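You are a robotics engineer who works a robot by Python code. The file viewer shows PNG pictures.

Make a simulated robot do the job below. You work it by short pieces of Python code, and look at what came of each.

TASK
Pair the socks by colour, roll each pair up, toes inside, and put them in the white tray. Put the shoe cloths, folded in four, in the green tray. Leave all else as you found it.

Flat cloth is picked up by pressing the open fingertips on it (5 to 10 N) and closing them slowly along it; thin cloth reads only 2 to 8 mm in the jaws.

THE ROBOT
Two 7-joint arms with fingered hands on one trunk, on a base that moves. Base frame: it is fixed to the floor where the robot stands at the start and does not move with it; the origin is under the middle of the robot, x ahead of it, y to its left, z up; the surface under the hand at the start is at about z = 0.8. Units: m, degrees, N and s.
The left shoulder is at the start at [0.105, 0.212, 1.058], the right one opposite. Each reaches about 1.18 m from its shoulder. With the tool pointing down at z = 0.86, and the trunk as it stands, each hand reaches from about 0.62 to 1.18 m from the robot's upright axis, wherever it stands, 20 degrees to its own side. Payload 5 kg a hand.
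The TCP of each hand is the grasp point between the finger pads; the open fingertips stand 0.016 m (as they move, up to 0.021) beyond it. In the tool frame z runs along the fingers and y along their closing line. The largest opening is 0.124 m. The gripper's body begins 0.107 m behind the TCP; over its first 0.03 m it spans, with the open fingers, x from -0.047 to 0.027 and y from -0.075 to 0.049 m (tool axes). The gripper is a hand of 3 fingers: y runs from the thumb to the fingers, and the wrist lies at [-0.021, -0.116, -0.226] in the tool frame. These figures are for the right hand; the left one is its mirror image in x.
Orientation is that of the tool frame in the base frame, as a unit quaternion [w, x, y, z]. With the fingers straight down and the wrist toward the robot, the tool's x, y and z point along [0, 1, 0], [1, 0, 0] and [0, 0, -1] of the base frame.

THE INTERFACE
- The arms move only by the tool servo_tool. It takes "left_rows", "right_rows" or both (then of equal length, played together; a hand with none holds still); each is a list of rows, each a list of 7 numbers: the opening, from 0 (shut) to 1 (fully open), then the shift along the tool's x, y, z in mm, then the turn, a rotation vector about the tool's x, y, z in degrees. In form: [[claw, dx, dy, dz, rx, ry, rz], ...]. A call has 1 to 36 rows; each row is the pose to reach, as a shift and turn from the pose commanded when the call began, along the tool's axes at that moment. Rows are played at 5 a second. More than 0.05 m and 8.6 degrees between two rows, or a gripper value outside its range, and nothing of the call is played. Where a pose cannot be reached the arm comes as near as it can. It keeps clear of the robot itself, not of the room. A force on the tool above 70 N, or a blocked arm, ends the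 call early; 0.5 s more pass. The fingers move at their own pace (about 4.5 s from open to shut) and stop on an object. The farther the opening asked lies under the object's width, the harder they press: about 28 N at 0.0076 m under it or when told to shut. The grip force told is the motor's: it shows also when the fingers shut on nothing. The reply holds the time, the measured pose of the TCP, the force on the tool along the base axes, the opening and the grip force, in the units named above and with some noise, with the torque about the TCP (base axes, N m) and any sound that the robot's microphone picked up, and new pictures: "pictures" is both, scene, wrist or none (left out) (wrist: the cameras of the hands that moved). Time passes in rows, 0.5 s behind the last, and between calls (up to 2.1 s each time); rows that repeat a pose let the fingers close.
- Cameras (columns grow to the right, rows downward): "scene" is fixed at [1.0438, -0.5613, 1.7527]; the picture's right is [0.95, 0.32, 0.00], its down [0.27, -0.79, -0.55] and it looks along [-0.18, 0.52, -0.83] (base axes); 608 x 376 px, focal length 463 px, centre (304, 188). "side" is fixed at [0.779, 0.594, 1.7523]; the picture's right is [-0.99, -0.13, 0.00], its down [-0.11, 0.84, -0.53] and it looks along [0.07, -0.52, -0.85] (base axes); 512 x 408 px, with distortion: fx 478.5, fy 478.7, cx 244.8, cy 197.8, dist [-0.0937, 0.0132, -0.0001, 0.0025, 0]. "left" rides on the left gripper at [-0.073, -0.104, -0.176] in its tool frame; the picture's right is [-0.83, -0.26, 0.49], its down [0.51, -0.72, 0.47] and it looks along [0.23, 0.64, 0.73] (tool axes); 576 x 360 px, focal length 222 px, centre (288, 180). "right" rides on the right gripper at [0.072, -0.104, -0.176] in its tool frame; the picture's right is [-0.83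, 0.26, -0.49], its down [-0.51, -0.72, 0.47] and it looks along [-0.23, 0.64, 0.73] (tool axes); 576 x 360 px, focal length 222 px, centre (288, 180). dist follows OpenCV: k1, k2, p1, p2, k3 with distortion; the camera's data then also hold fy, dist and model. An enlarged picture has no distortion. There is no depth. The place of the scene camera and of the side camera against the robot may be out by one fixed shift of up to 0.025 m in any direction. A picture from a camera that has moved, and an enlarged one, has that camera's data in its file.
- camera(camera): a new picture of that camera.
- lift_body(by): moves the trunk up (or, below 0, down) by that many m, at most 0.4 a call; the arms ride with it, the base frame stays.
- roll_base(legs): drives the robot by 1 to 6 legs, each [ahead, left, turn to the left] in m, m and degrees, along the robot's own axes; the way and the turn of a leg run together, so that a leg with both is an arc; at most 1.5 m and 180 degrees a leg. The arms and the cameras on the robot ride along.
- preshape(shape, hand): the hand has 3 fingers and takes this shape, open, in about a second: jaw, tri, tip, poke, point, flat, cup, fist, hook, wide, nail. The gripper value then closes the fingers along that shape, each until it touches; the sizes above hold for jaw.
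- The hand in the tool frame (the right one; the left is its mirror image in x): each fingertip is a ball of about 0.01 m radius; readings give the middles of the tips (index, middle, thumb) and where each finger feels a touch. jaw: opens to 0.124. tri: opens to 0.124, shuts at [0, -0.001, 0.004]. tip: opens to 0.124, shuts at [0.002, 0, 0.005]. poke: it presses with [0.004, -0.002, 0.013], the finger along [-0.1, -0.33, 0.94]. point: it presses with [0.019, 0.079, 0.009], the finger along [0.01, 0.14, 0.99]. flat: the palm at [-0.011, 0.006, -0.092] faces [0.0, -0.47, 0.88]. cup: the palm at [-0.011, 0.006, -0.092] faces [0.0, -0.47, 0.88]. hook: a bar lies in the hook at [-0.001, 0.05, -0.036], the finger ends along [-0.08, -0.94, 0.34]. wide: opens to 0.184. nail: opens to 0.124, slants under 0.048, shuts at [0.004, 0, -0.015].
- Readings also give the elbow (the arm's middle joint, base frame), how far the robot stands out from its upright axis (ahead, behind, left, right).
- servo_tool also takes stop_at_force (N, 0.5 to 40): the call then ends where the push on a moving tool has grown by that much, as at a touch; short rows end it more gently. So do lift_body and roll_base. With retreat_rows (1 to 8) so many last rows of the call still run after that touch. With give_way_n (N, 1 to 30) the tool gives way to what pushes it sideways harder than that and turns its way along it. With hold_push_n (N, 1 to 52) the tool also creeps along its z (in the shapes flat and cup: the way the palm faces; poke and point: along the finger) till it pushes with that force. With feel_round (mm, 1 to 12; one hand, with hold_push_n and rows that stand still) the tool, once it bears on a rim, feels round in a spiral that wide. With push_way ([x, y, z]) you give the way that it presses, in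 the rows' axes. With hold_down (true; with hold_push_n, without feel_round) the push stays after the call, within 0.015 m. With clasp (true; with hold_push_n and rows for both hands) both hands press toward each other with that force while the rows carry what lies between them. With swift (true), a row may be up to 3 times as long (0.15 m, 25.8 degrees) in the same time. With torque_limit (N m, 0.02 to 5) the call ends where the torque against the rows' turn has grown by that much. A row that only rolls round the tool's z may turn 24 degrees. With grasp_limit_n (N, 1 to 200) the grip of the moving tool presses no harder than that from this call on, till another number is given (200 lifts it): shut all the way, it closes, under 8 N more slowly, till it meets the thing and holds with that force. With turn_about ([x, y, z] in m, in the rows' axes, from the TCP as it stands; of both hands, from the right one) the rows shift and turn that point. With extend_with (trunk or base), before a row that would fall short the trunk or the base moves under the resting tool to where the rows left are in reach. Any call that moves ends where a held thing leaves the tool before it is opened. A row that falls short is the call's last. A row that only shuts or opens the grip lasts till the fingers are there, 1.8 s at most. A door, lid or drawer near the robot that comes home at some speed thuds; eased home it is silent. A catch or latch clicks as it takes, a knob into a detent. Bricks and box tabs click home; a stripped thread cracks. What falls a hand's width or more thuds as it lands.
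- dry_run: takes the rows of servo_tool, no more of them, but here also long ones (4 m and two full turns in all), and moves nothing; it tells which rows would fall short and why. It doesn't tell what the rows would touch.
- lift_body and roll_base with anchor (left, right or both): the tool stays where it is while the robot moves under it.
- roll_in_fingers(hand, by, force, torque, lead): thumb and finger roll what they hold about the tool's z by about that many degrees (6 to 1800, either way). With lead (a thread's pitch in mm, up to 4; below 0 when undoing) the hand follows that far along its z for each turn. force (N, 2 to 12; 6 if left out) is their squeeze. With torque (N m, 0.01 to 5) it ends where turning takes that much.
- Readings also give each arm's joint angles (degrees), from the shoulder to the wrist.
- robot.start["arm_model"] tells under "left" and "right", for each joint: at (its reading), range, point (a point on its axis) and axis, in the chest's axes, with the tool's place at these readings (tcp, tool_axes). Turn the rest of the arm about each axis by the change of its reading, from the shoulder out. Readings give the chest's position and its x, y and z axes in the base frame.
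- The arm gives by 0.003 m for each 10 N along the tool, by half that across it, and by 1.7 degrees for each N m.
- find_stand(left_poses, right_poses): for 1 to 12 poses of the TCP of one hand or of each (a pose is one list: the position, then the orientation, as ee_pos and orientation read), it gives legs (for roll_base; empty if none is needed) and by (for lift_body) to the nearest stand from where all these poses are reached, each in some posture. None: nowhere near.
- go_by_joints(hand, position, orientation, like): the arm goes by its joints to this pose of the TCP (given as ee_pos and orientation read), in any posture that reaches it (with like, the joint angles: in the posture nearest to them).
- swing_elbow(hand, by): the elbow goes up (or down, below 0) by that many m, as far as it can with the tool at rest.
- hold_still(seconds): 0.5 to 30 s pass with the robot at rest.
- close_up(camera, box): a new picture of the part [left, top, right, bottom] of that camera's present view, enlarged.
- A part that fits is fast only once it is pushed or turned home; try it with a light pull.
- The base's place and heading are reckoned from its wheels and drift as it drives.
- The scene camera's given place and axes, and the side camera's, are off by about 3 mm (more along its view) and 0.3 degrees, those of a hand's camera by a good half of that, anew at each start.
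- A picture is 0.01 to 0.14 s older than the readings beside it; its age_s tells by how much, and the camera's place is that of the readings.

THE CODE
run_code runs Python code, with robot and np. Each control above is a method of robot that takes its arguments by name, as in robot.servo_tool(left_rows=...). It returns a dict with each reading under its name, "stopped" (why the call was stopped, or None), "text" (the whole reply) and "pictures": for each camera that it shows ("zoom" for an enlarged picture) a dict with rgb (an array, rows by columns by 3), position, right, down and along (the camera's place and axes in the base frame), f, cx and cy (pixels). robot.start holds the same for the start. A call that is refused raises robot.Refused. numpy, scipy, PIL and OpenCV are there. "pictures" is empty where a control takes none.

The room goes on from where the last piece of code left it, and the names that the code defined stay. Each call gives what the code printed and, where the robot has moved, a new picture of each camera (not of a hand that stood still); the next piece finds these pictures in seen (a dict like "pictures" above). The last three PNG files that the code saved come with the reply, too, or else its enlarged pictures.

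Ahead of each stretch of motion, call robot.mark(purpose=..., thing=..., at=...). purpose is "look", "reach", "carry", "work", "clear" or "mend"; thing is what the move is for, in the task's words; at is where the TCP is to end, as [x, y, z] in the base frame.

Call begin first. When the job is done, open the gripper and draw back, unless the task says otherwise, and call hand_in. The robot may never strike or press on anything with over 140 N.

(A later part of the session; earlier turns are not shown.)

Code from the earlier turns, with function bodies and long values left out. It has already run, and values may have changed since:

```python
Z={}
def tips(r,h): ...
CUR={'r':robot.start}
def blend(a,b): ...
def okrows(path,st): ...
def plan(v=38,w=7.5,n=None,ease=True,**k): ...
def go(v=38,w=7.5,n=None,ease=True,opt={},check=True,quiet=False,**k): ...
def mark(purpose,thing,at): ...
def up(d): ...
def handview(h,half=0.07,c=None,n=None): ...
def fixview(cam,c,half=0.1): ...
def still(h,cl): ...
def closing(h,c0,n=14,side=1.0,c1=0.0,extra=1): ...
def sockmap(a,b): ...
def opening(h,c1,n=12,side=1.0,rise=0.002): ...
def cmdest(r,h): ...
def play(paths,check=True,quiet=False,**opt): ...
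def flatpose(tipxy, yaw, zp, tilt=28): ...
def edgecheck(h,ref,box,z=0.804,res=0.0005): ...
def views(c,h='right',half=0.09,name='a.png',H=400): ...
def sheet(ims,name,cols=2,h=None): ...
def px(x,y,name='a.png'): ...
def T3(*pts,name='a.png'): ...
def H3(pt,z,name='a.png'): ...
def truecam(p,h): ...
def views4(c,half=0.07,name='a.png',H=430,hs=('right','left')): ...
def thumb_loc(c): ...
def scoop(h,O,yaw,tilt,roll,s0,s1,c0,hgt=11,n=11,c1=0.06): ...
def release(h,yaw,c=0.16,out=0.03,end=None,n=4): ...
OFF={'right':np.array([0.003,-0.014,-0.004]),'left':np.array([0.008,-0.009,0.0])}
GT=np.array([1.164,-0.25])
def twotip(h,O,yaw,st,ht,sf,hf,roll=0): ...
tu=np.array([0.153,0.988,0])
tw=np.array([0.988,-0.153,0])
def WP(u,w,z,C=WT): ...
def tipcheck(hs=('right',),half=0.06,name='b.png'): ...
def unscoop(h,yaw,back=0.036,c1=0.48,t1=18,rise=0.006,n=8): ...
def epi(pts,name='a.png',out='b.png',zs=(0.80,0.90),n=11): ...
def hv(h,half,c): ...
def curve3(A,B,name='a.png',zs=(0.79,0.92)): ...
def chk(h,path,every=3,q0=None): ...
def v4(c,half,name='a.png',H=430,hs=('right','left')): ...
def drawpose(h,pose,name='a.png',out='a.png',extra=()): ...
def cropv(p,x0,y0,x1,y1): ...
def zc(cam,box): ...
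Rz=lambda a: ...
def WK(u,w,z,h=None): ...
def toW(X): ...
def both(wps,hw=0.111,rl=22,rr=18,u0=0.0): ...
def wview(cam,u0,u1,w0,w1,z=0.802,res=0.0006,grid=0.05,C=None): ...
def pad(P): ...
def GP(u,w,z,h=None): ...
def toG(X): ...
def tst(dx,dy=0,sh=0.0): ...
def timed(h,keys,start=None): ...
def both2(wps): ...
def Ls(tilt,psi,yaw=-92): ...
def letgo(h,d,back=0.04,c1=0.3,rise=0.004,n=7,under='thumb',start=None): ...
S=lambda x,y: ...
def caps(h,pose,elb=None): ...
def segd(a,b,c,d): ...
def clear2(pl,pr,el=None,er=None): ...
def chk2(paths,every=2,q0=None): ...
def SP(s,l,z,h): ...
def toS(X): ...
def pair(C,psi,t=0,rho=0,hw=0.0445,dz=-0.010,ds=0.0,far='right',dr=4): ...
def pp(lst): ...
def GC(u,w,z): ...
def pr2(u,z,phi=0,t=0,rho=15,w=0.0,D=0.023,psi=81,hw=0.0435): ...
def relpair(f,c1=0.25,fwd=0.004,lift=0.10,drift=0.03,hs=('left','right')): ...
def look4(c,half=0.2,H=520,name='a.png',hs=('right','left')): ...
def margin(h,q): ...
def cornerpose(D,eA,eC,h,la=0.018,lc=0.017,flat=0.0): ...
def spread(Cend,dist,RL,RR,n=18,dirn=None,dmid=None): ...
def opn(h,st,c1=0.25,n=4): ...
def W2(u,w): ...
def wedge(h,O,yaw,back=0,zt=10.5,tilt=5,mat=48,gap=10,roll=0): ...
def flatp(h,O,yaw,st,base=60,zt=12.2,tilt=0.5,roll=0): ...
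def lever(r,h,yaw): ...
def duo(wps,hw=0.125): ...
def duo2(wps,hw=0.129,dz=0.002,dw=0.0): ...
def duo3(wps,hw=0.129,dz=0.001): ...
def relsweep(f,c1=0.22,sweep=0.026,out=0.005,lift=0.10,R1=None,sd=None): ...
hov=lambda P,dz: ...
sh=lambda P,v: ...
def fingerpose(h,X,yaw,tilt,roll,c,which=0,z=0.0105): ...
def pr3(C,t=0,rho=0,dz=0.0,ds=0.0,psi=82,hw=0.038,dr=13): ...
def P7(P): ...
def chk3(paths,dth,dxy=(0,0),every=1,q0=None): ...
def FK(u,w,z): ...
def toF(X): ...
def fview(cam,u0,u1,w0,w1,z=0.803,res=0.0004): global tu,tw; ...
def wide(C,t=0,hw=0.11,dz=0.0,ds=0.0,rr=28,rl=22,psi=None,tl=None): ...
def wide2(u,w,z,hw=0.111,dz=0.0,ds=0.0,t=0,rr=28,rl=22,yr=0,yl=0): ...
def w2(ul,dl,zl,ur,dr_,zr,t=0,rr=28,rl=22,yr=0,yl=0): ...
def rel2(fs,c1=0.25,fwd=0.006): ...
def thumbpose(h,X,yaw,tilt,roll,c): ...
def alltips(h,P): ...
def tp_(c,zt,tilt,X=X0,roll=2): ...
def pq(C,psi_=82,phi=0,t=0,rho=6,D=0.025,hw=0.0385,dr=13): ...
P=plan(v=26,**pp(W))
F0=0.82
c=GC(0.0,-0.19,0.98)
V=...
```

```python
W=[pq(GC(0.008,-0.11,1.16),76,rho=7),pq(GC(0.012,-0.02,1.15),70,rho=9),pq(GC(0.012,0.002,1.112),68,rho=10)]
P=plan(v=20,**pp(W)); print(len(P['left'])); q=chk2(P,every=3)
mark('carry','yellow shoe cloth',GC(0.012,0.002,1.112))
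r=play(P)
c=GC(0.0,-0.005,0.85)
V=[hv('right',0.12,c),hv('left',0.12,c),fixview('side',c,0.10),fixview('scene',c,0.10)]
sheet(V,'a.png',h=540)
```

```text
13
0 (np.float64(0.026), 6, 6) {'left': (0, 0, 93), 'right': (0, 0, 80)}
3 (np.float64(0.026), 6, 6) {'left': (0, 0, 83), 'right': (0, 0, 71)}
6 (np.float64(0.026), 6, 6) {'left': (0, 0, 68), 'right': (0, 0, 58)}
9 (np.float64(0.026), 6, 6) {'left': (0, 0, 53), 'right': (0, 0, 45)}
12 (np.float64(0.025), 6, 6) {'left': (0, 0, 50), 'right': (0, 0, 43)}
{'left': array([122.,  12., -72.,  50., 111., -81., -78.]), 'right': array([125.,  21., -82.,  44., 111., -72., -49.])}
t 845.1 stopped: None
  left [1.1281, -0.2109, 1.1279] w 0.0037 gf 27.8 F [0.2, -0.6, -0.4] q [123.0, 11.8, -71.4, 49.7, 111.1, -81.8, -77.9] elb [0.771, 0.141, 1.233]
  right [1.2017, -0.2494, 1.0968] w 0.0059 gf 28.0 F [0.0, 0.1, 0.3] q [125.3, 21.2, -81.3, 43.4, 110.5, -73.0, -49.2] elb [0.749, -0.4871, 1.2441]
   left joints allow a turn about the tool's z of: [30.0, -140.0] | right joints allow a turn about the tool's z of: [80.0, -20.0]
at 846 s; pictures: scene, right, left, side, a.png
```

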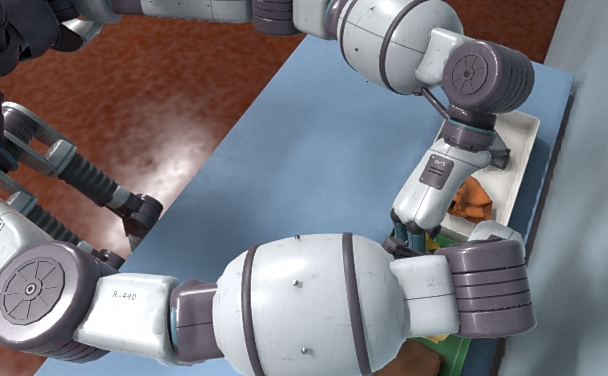

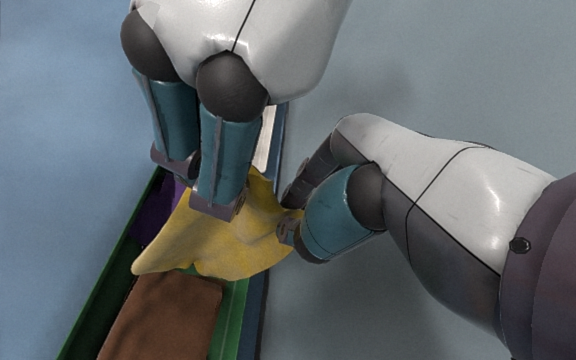

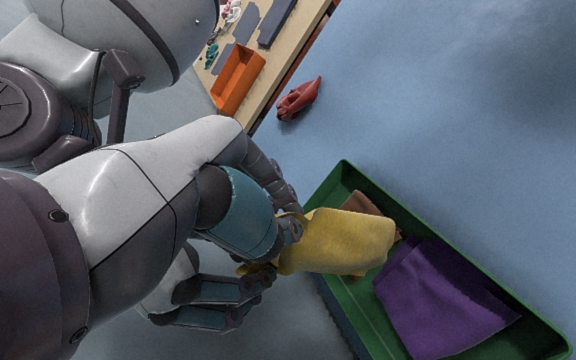

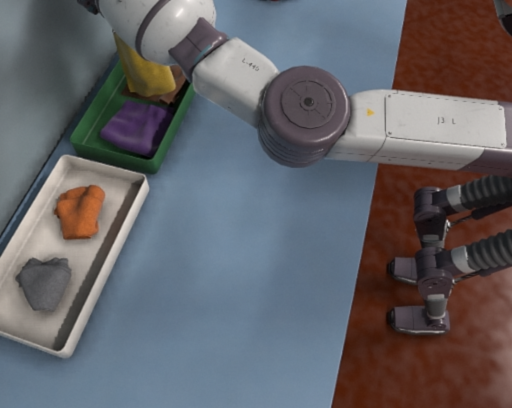

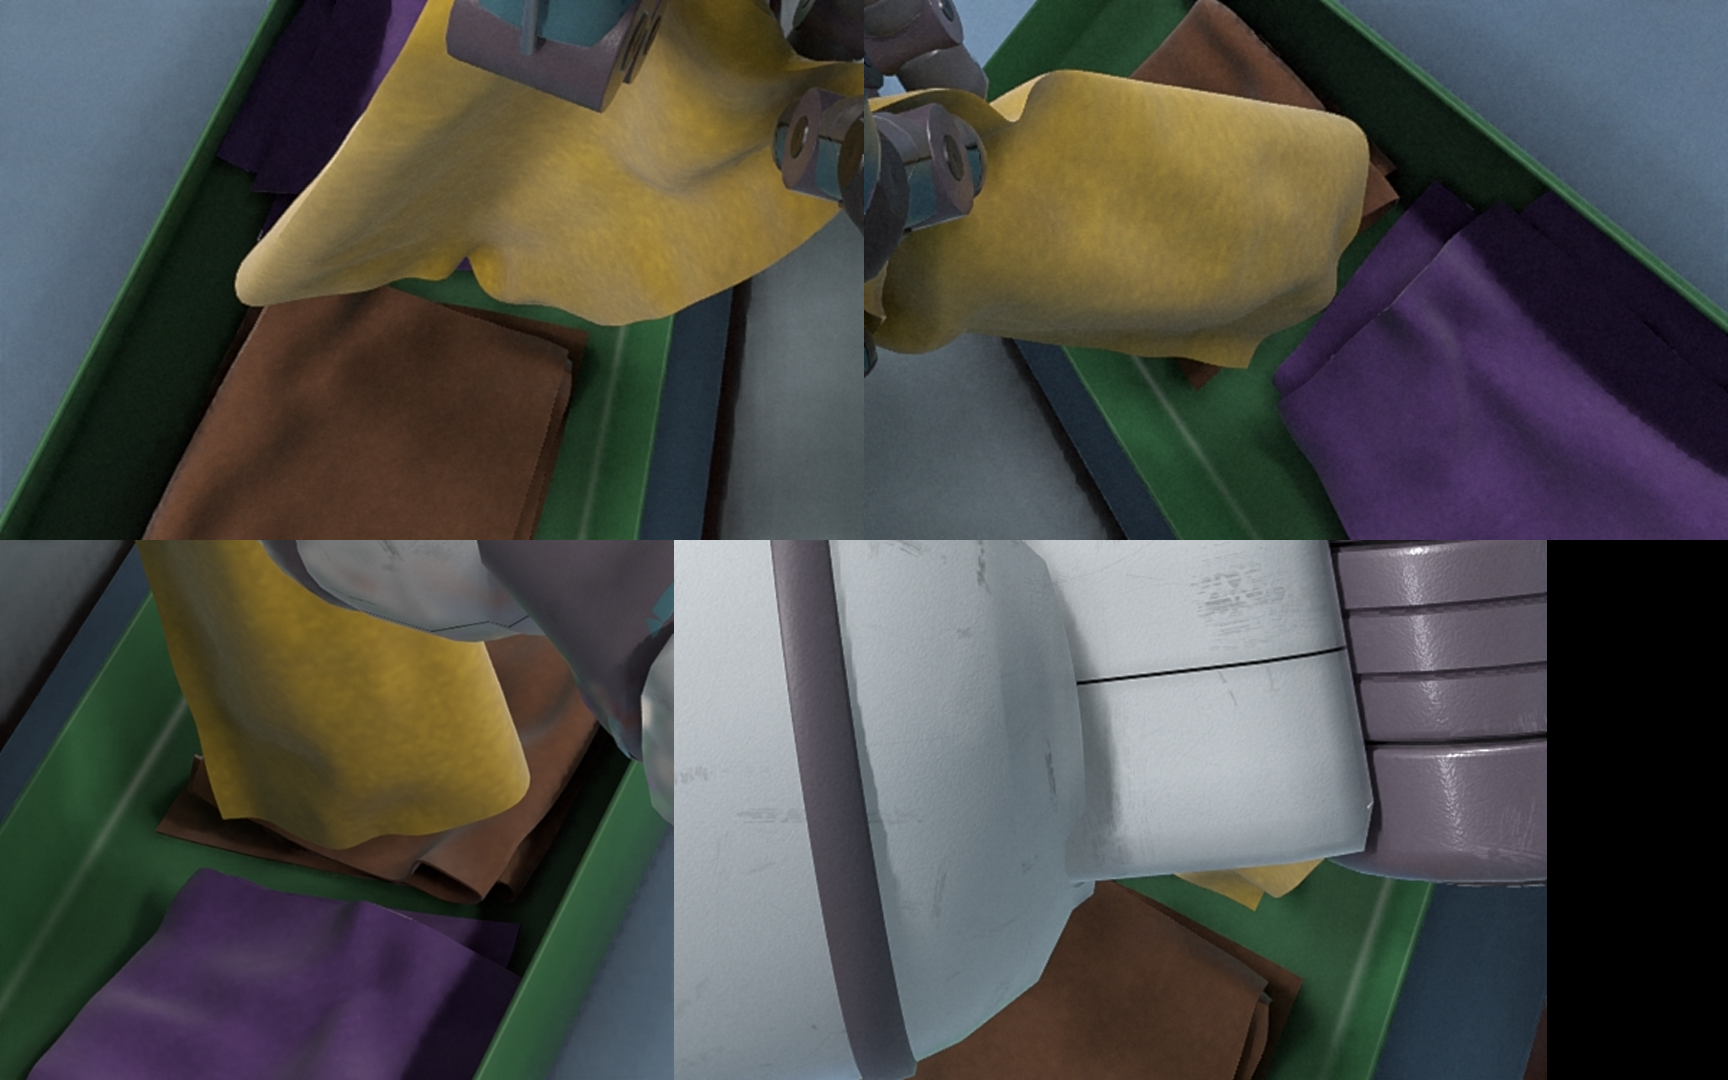

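```python
for nm,pts in [('bot corner',((222,819),(1248,368))),('tube end',((238,290),(1362,135),(528,785))),('tube end2',((238,290),(528,785))),('mid',((350,848),(1330,305)))]:
    X,e=T3(*pts); print(nm,toG(X),e)
print('top corner',toG(H3((1255,909),0.865)))
```

```text
bot corner [13.7 41.2 46.8] [0.002 0.002]
tube end [-21.3 -72.3  60.6] [0.0014 0.0049 0.0036]
tube end2 [-23.2 -73.8  62.3] [0.0009 0.0009]
mid [ 17.5 -10.8  50.1] [0.0052 0.0052]
top corner [-13.5  52.4  65. ]
at 846 s; pictures: none, as the robot has not moved
```

```python
W=[pq(GC(0.012,0.007,1.088),68,0,rho=10),pq(GC(-0.006,0.007,1.067),70,4,rho=10),pq(GC(-0.053,0.006,1.040),74,12,rho=9),pq(GC(-0.110,0.004,1.005),78,20,rho=8),pq(GC(-0.168,0.003,0.970),81,24,rho=8)]
P=plan(v=20,w=5,**pp(W)); print(len(P['left'])); q=chk2(P,every=3)
mark('work','yellow shoe cloth',GC(-0.168,0.003,0.97))
r=play(P)
c=GC(-0.06,-0.005,0.835)
V=[hv('right',0.14,c),hv('left',0.14,c),fixview('side',c,0.11),fixview('scene',c,0.11)]
sheet(V,'a.png',h=540)
```

```text
15
0 (np.float64(0.025), 6, 6) {'left': (0, 0, 49), 'right': (0, 0, 43)}
3 (np.float64(0.025), 6, 6) {'left': (0, 0, 51), 'right': (0, 0, 42)}
6 (np.float64(0.026), 4, 1) {'left': (0, 0, 53), 'right': (0, 0, 40)}
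9 (np.float64(0.026), 6, 6) {'left': (0, 0, 52), 'right': (0, 0, 37)}
12 (np.float64(0.026), 4, 1) {'left': (0, 0, 50), 'right': (0, 0, 34)}
14 (np.float64(0.026), 4, 1) {'left': (0, 0, 50), 'right': (0, 0, 33)}
{'left': array([116.,  -1., -79.,  50., 101., -62., -58.]), 'right': array([116.,  27., -78.,  34., 116., -82., -78.])}
t 849.3 stopped: None
  left [1.0987, -0.4021, 0.9838] w 0.0037 gf 27.9 F [0.6, -0.4, -0.8] q [116.4, -0.7, -80.2, 50.1, 101.8, -61.6, -57.9] elb [0.774, 0.035, 1.174]
  right [1.179, -0.4144, 0.9553] w 0.0059 gf 28.3 F [-0.6, 0.4, 0.3] q [115.5, 27.3, -77.6, 33.4, 115.3, -82.1, -78.5] elb [0.732, -0.5349, 1.1708]
   left joints allow a turn about the tool's z of: [30.0, -100.0] | right joints allow a turn about the tool's z of: [80.0, -10.0]
at 849 s; pictures: scene, right, left, side, a.png
```

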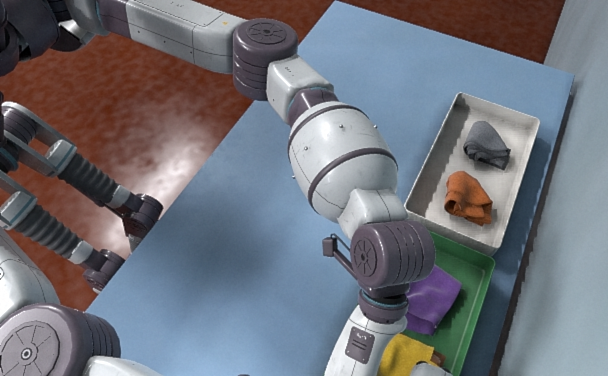

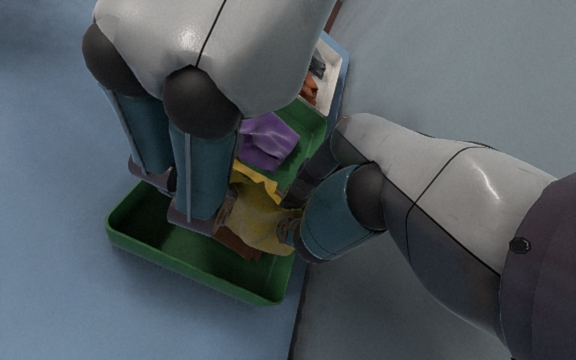

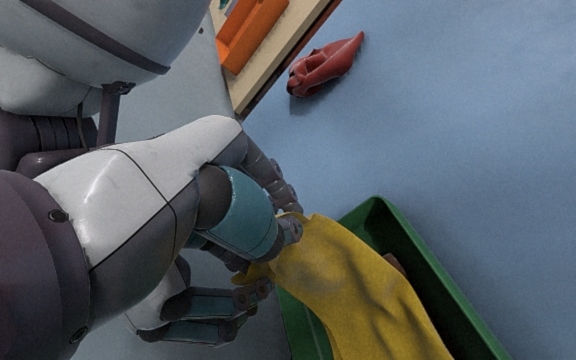

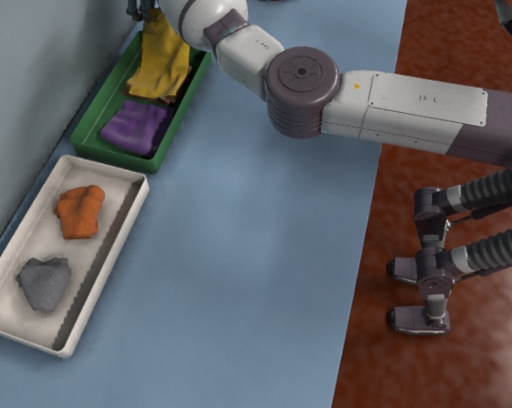

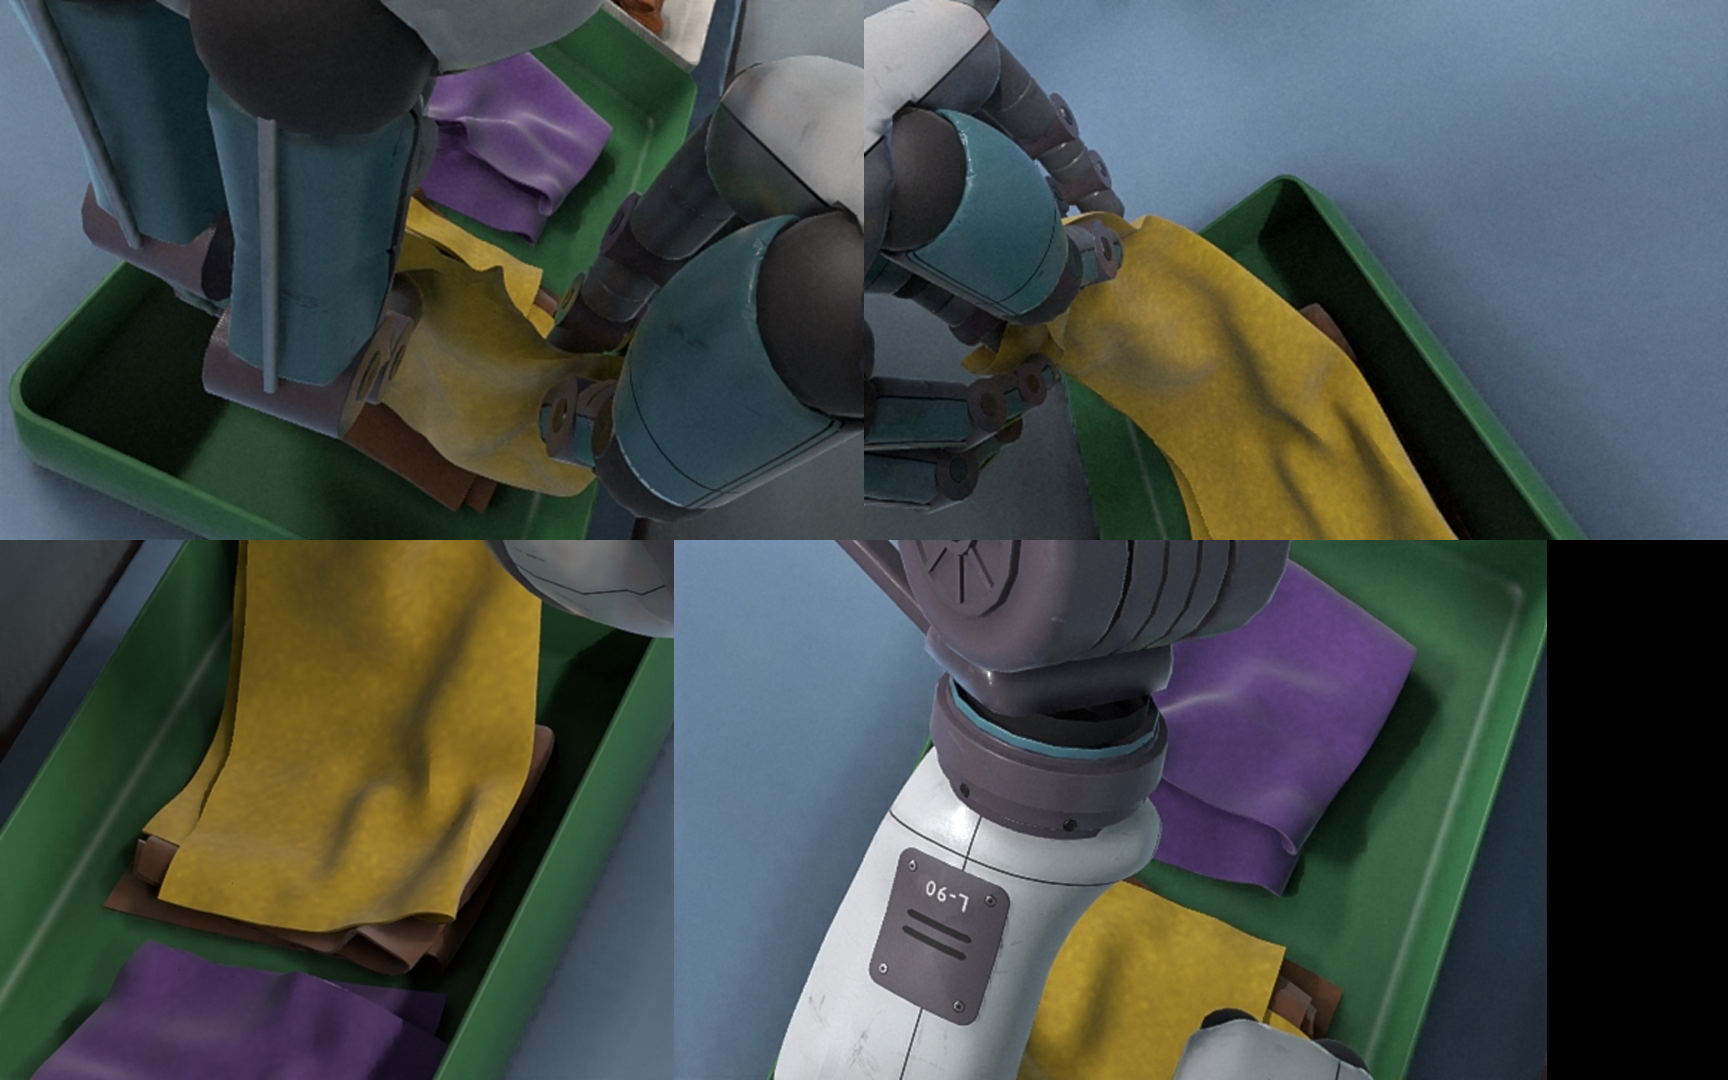

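```python
for nm,pts in [('bot corner',((160,897),(1286,947))),('top corner',((143,832),(1270,1012))),('mid',((320,930),(1130,883)))]:
    X,e=T3(*pts); print(nm,toG(X),e)
for z in (0.825,0.835): print('tube end',toG(H3((455,917),z)))
Z['L5_red']=hv('left',0.11,np.array([0.87,-0.82,0.82]))
sheet([Z['L5_red'],Z['L2_red']],'b.png',h=560)
```

```text
bot corner [-7.1 55.7 20.1] [0.0007 0.0007]
top corner [-34.2  64.8  28.2] [0.0088 0.0088]
mid [-11.6 -12.6  16.9] [0.0006 0.0006]
tube end [-27.8 -68.2  25. ]
tube end [-19.2 -72.9  35. ]
at 849 s; pictures: b.png
```

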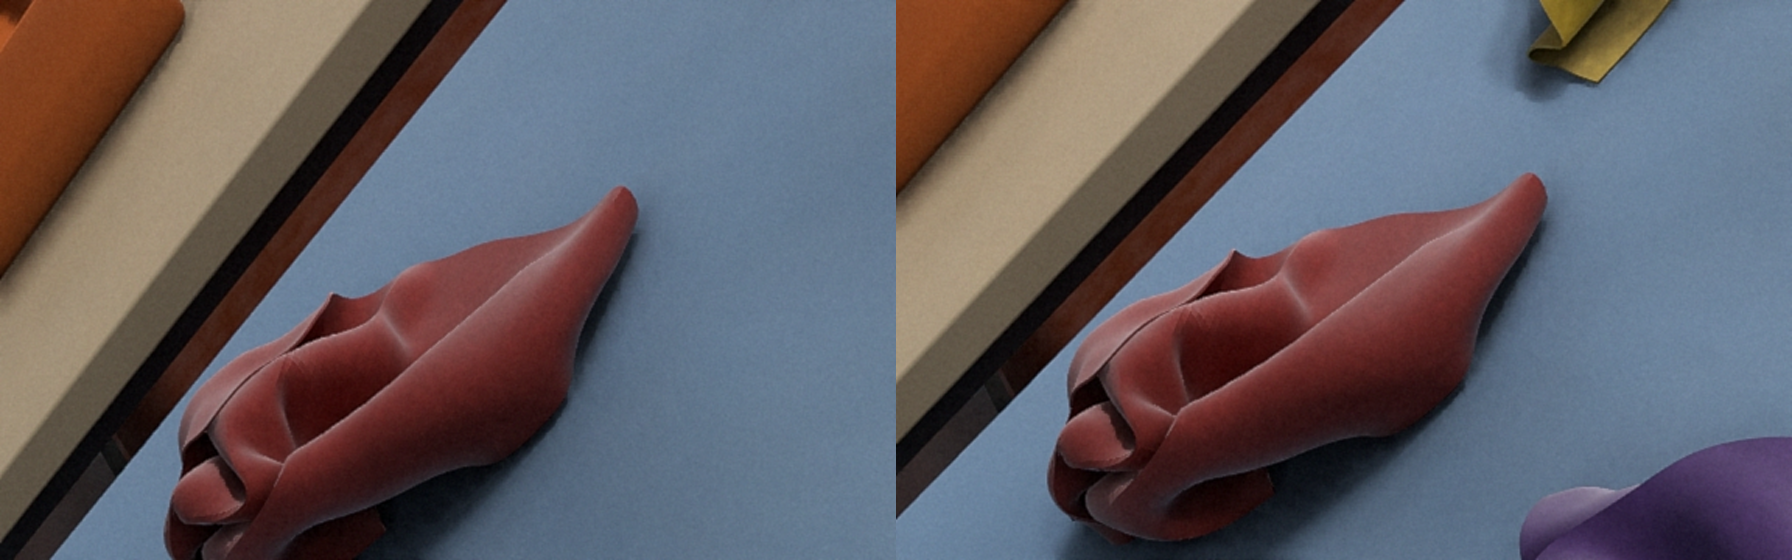

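```python
k=dict(D=0.02,hw=0.038)
W=[pq(GC(-0.163,0.002,F0+0.116),81,-5,-2,rho=8,**k),pq(GC(-0.126,0.002,F0+0.088),81,-45,-5,rho=8,**k),pq(GC(-0.092,0.002,F0+0.058),81,-62,-8,rho=8,**k),pq(GC(-0.072,0.002,F0+0.038),81,-62,-8,rho=8,**k)]
P=plan(v=16,w=5,**pp(W)); print(len(P['left'])); q=chk2(P,every=3)
mark('work','yellow shoe cloth',GC(-0.072,0.002,F0+0.038))
r=play(P)
c=GC(-0.07,-0.005,0.835)
V=[hv('right',0.12,c),hv('left',0.12,c),fixview('side',c,0.1),fixview('scene',c,0.1)]
sheet(V,'a.png',h=540)
for h in ('left','right'): print(h,[toG(a-OFF[h]) for a in tips(CUR['r'],h)])
```

```text
13
0 (np.float64(0.026), 6, 6) {'left': (0, 0, 50), 'right': (0, 0, 33)}
3 (np.float64(0.024), 6, 6) {'left': (0, 0, 52), 'right': (0, 0, 34)}
6 (np.float64(0.024), 6, 6) {'left': (0, 0, 55), 'right': (0, 0, 33)}
9 (np.float64(0.024), 6, 6) {'left': (0, 0, 56), 'right': (0, 0, 32)}
12 (np.float64(0.024), 6, 6) {'left': (0, 0, 56), 'right': (0, 0, 30)}
{'left': array([105.,  11., -76.,  56., 106., -56., -70.]), 'right': array([111.,  19., -83.,  30., 110., -75., -76.])}
t 852.5 stopped: None
  left [1.1146, -0.2936, 0.866] w 0.0037 gf 28.1 F [-0.1, -0.6, 0.0] q [104.8, 11.3, -76.2, 56.2, 105.8, -56.0, -70.1] elb [0.7581, 0.1349, 1.0801]
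  right [1.1887, -0.3334, 0.8499] w 0.0059 gf 28.4 F [-0.5, 0.3, 0.0] q [111.3, 18.7, -82.2, 30.4, 109.2, -75.0, -75.4] elb [0.7519, -0.467, 1.1321]
   left joints allow a turn about the tool's z of: [40.0, -30.0] | right joints allow a turn about the tool's z of: [80.0, 0.0]
left [array([-76.5, -43.6,  57.7]), array([-71.2, -20.4,  65.5]), array([-58.6, -37.8,  61. ])]
right [array([-67.7,  33.2,  45.9]), array([-68.3,  55.4,  47.8]), array([-85.6,  39.3,  52.2])]
at 853 s; pictures: scene, right, left, side, a.png
```

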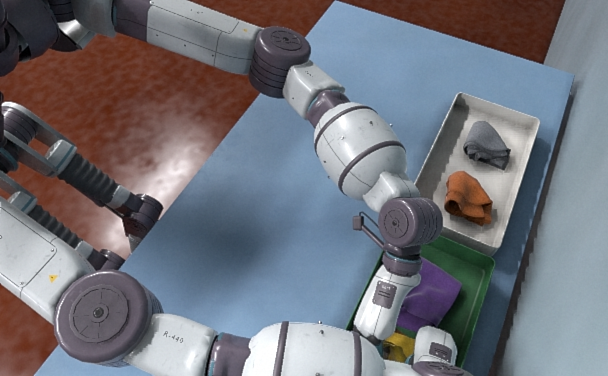

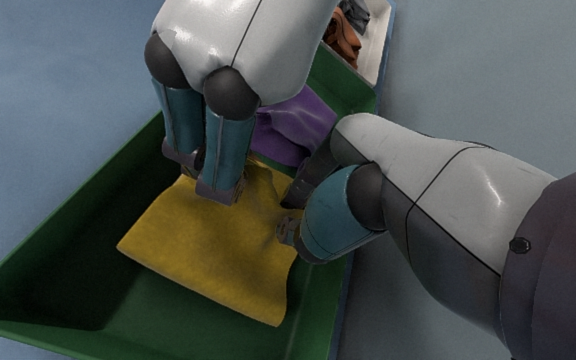

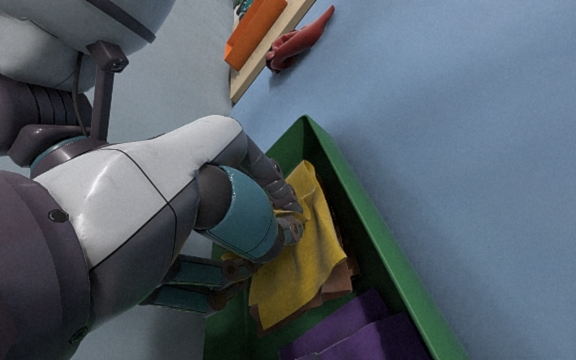

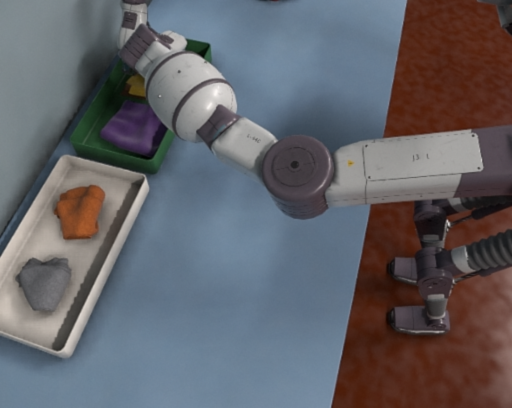

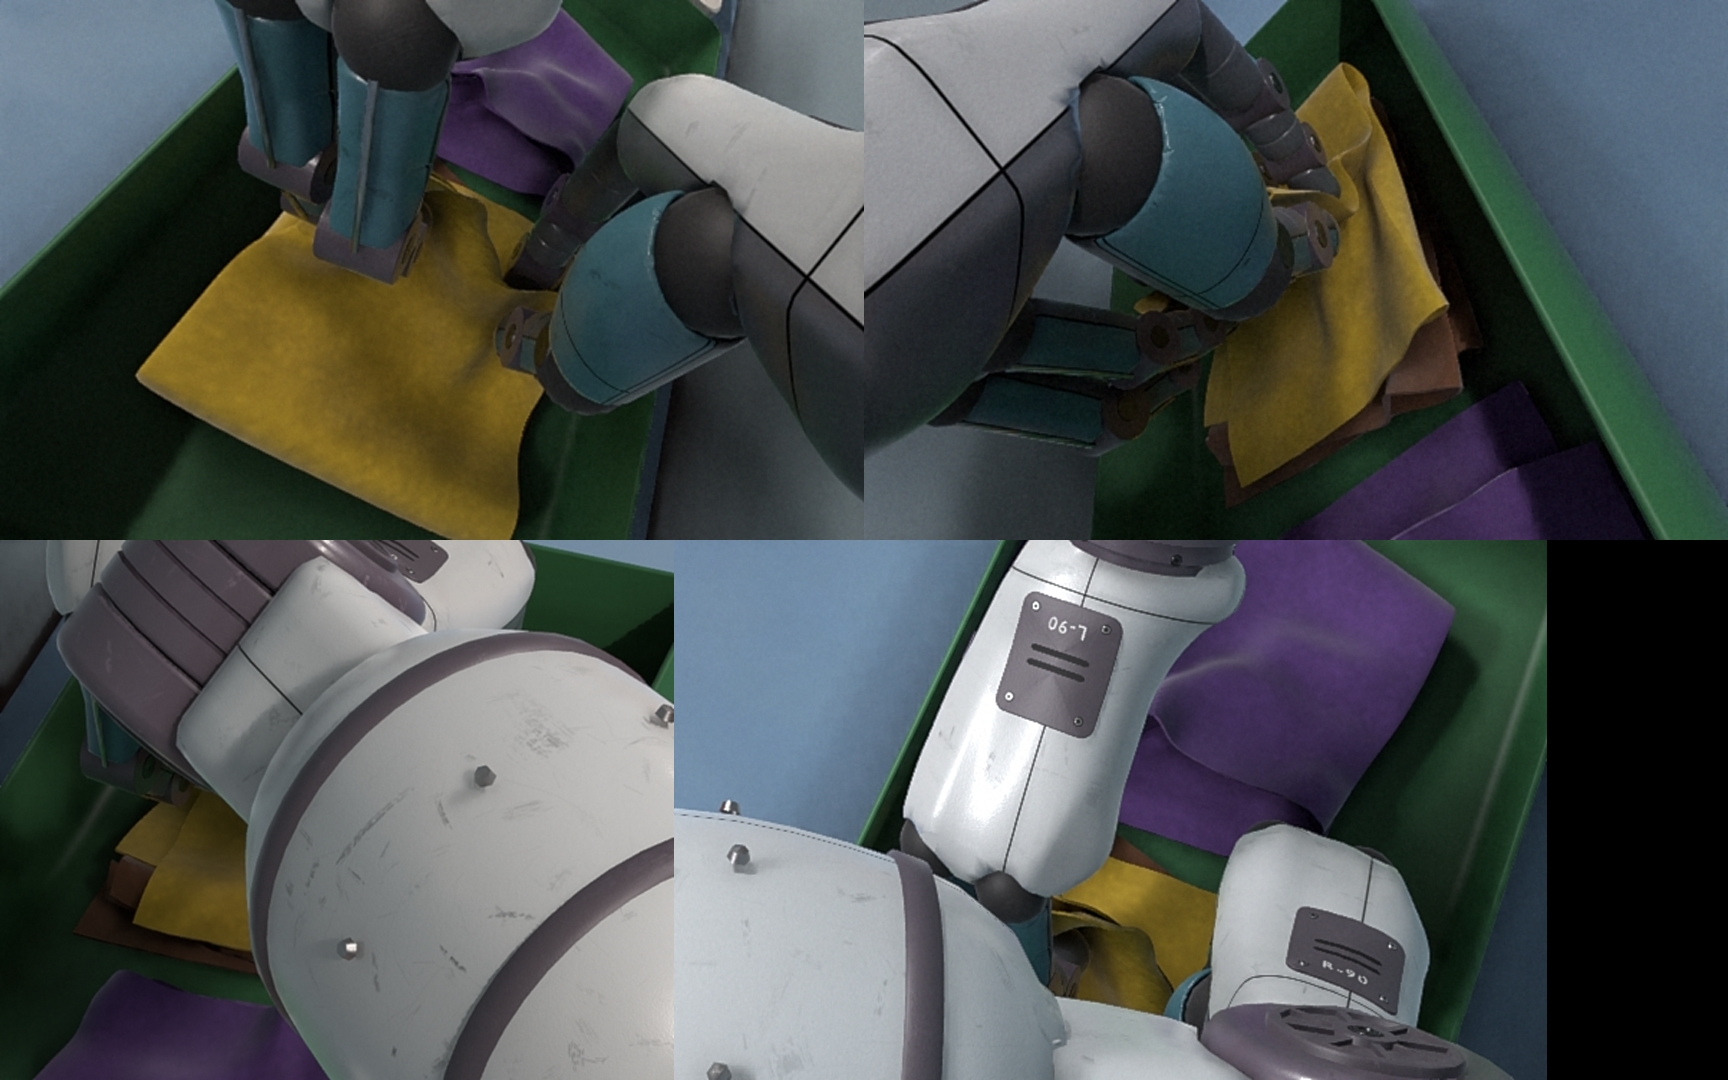

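```python
X,e=T3((137,376),(1343,63)); print('loop near corner',toG(X),e)
for nm,pt,z in [('loop',(137,376),0.835),('loop',(300,463),0.825),('loop',(450,538),0.825),('tube end',(1448,305),0.83),('bot corner',(1242,487),0.82),('top corner',(1205,425),0.82),('far edge',(518,470),0.83)]:
    print(nm,toG(H3(pt,z)))
Z['L6_red']=hv('left',0.12,np.array([0.87,-0.82,0.82]))
```

```text
loop near corner [-151.3  -69.7   43.4] [0.0031 0.0031]
loop [-152.4  -74.    35. ]
loop [-156.7  -14.1   25. ]
loop [-160.1   51.2   25. ]
tube end [-23.1 -66.   30. ]
bot corner [-6.2 60.1 20. ]
top corner [-39.   83.7  20. ]
far edge [-128.1   67.9   30. ]
at 853 s; pictures: 2384_zoom.png
```

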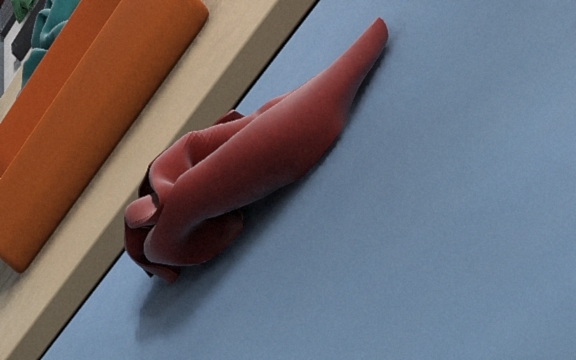

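```python
P=relpair(tu,fwd=0.006,lift=0.11,drift=0.032)
for h in P:
    n=len(P[h]); P[h]=[(p-tw*(0.035*max(0,(i-7)/(n-8))**2),R,c) for i,(p,R,c) in enumerate(P[h])]
chk2(P,every=3)
mark('clear','yellow shoe cloth',GC(-0.02,-0.033,0.97))
r=play(P)
c=GC(-0.07,-0.0,0.83)
V=[hv('right',0.11,c),hv('left',0.11,c),fixview('side',c,0.1),fixview('scene',c,0.1)]
sheet(V,'a.png',h=540)
```

```text
0 (np.float64(0.024), 6, 6) {'left': (0, 0, 56), 'right': (0, 0, 30)}
3 (np.float64(0.024), 6, 6) {'left': (0, 0, 56), 'right': (0, 0, 29)}
6 (np.float64(0.024), 6, 6) {'left': (0, 0, 58), 'right': (0, 0, 29)}
9 (np.float64(0.024), 6, 6) {'left': (0, 0, 62), 'right': (0, 0, 36)}
11 (np.float64(0.024), 6, 6) {'left': (0, 0, 69), 'right': (0, 0, 47)}
{'left': array([111.,  21., -75.,  70., 107., -60., -62.]), 'right': array([118.,  23., -83.,  48., 108., -77., -60.])}
t 855.5 stopped: None
  left [1.0882, -0.2365, 0.9787] w 0.036 gf 0.0 F [0.0, -0.1, 0.0] q [110.2, 20.5, -74.1, 69.7, 106.1, -60.6, -61.3] elb [0.7531, 0.2119, 1.1301]
  right [1.162, -0.2771, 0.9624] w 0.0353 gf 0.0 F [-0.6, -0.2, -0.4] q [118.3, 23.7, -84.8, 48.0, 109.9, -75.6, -60.5] elb [0.7452, -0.506, 1.1881]
   left joints allow a turn about the tool's z of: [110.0, -130.0] | right joints allow a turn about the tool's z of: [80.0, -20.0]
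at 855 s; pictures: scene, right, left, side, a.png
```

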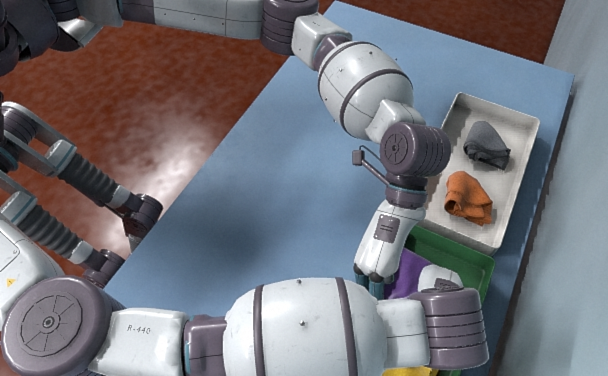

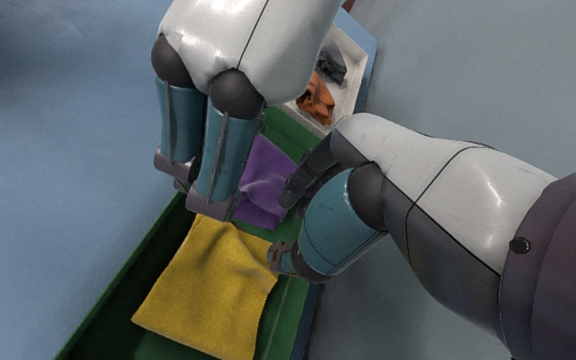

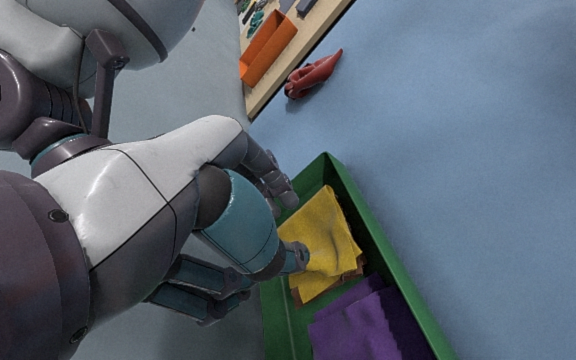

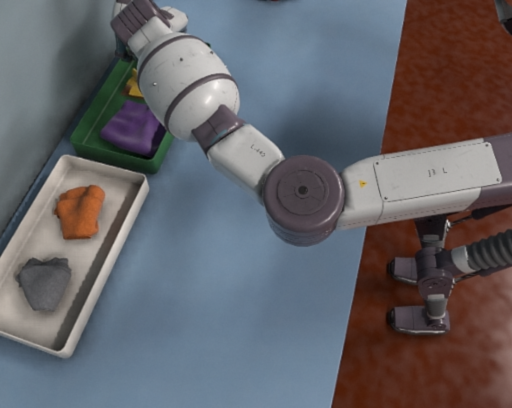

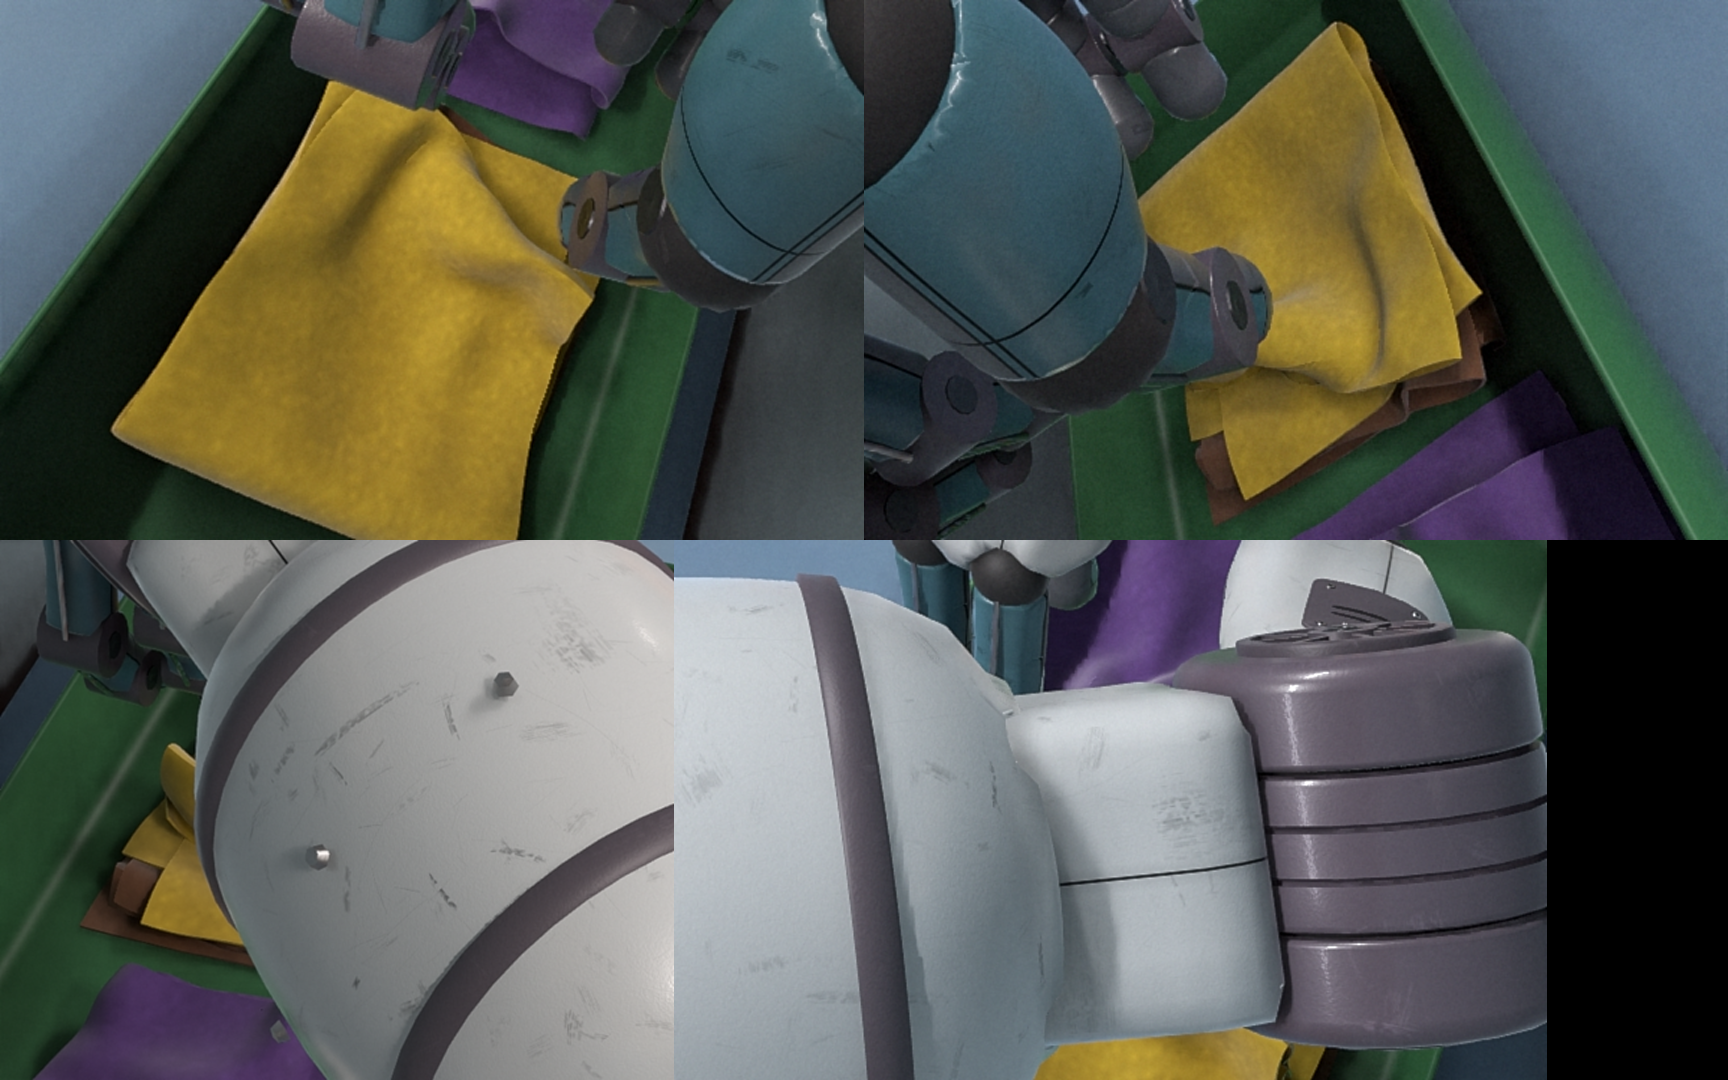

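```python
c=GC(-0.045,0.05,0.83)
V=[hv('right',0.05,c),hv('left',0.05,c),fixview('side',c,0.04),fixview('scene',c,0.05)]
sheet(V,'b.png',h=500)
```

```text
at 855 s; pictures: b.png
```

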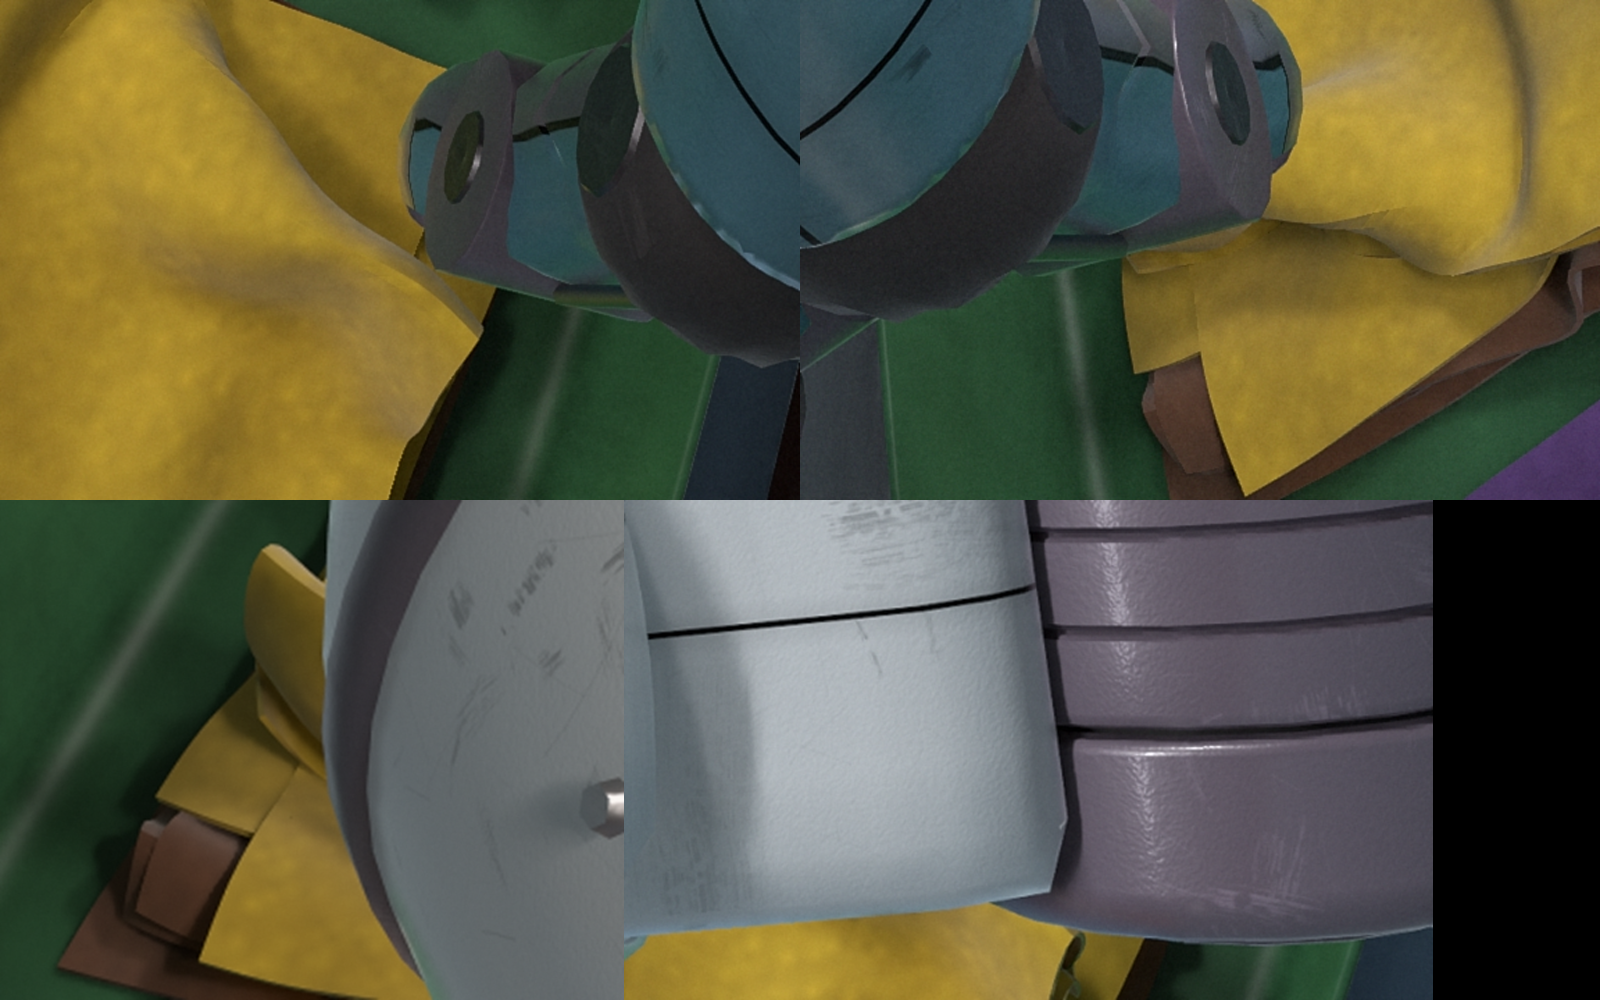

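```python
for nm,pts in [('crest',((270,545),(483,328))),('crest sc',((270,545),(1075,932))),('tip',((259,715),(1130,266))),('tip2',((255,660),(1125,255))),('low top corner',((157,797),(1134,373))),('low bot corner',((199,960),(1246,494))),('edge',((215,25),(1455,273)))]:
    X,e=T3(*pts,name='b.png'); print(nm,toG(X),e)
ims=[wview(c,-0.19,0.03,-0.11,0.11,res=0.0004,z=0.83,C=GT) for c in ('right','left')]
sheet(ims,'c.png',h=550)
```

```text
crest [-57.2  57.6  61.7] [0.0002 0.0002]
crest sc [-59.8  58.8  58.9] [0.0003 0.0003]
tip [-44.5  59.9  37.5] [0.0018 0.0018]
tip2 [-45.9  58.1  44.7] [0.0015 0.0015]
low top corner [-31.8  74.8  26. ] [0.0012 0.0012]
low bot corner [-2.5 55.1 22.7] [0.0012 0.0012]
edge [-20.3  -1.5  21.4] [0.0007 0.0007]
at 855 s; pictures: c.png
```

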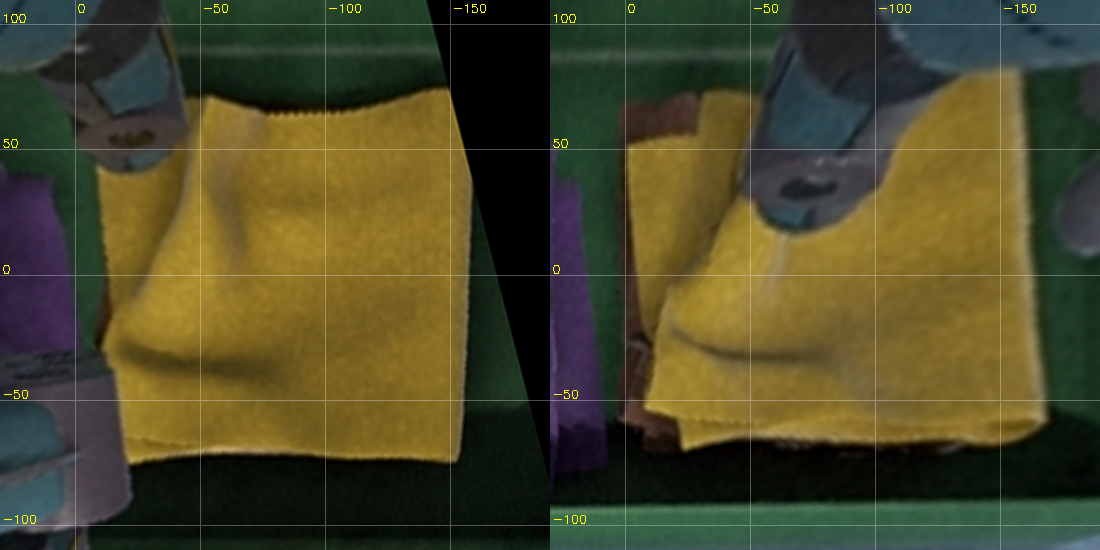

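```python
Z['L7_red']=hv('left',0.10,np.array([0.885,-0.82,0.82]))
sheet([Z['L2_red'],Z['L5_red'],Z['L6_red'],Z['L7_red']],'a.png',h=600)
for k in ['L1_red','L2_red','L3_red','L4_red','L5_red','L6_red','L7_red']: print(k,np.round(Z[k]['position'],3),Z[k]['rgb'].shape,round(Z[k]['f']))
```

```text
L1_red [ 0.542 -0.195  0.975] (360, 576, 3) 1066
L2_red [ 1.006 -0.31   1.129] (360, 576, 3) 878
L3_red [ 1.048 -0.086  1.089] (360, 576, 3) 1126
L4_red [ 0.996 -0.111  1.105] (360, 576, 3) 962
L5_red [ 1.006 -0.294  1.134] (360, 576, 3) 864
L6_red [ 1.025 -0.165  1.   ] (360, 576, 3) 847
L7_red [ 0.999 -0.108  1.113] (360, 576, 3) 1230
at 855 s; pictures: a.png
```

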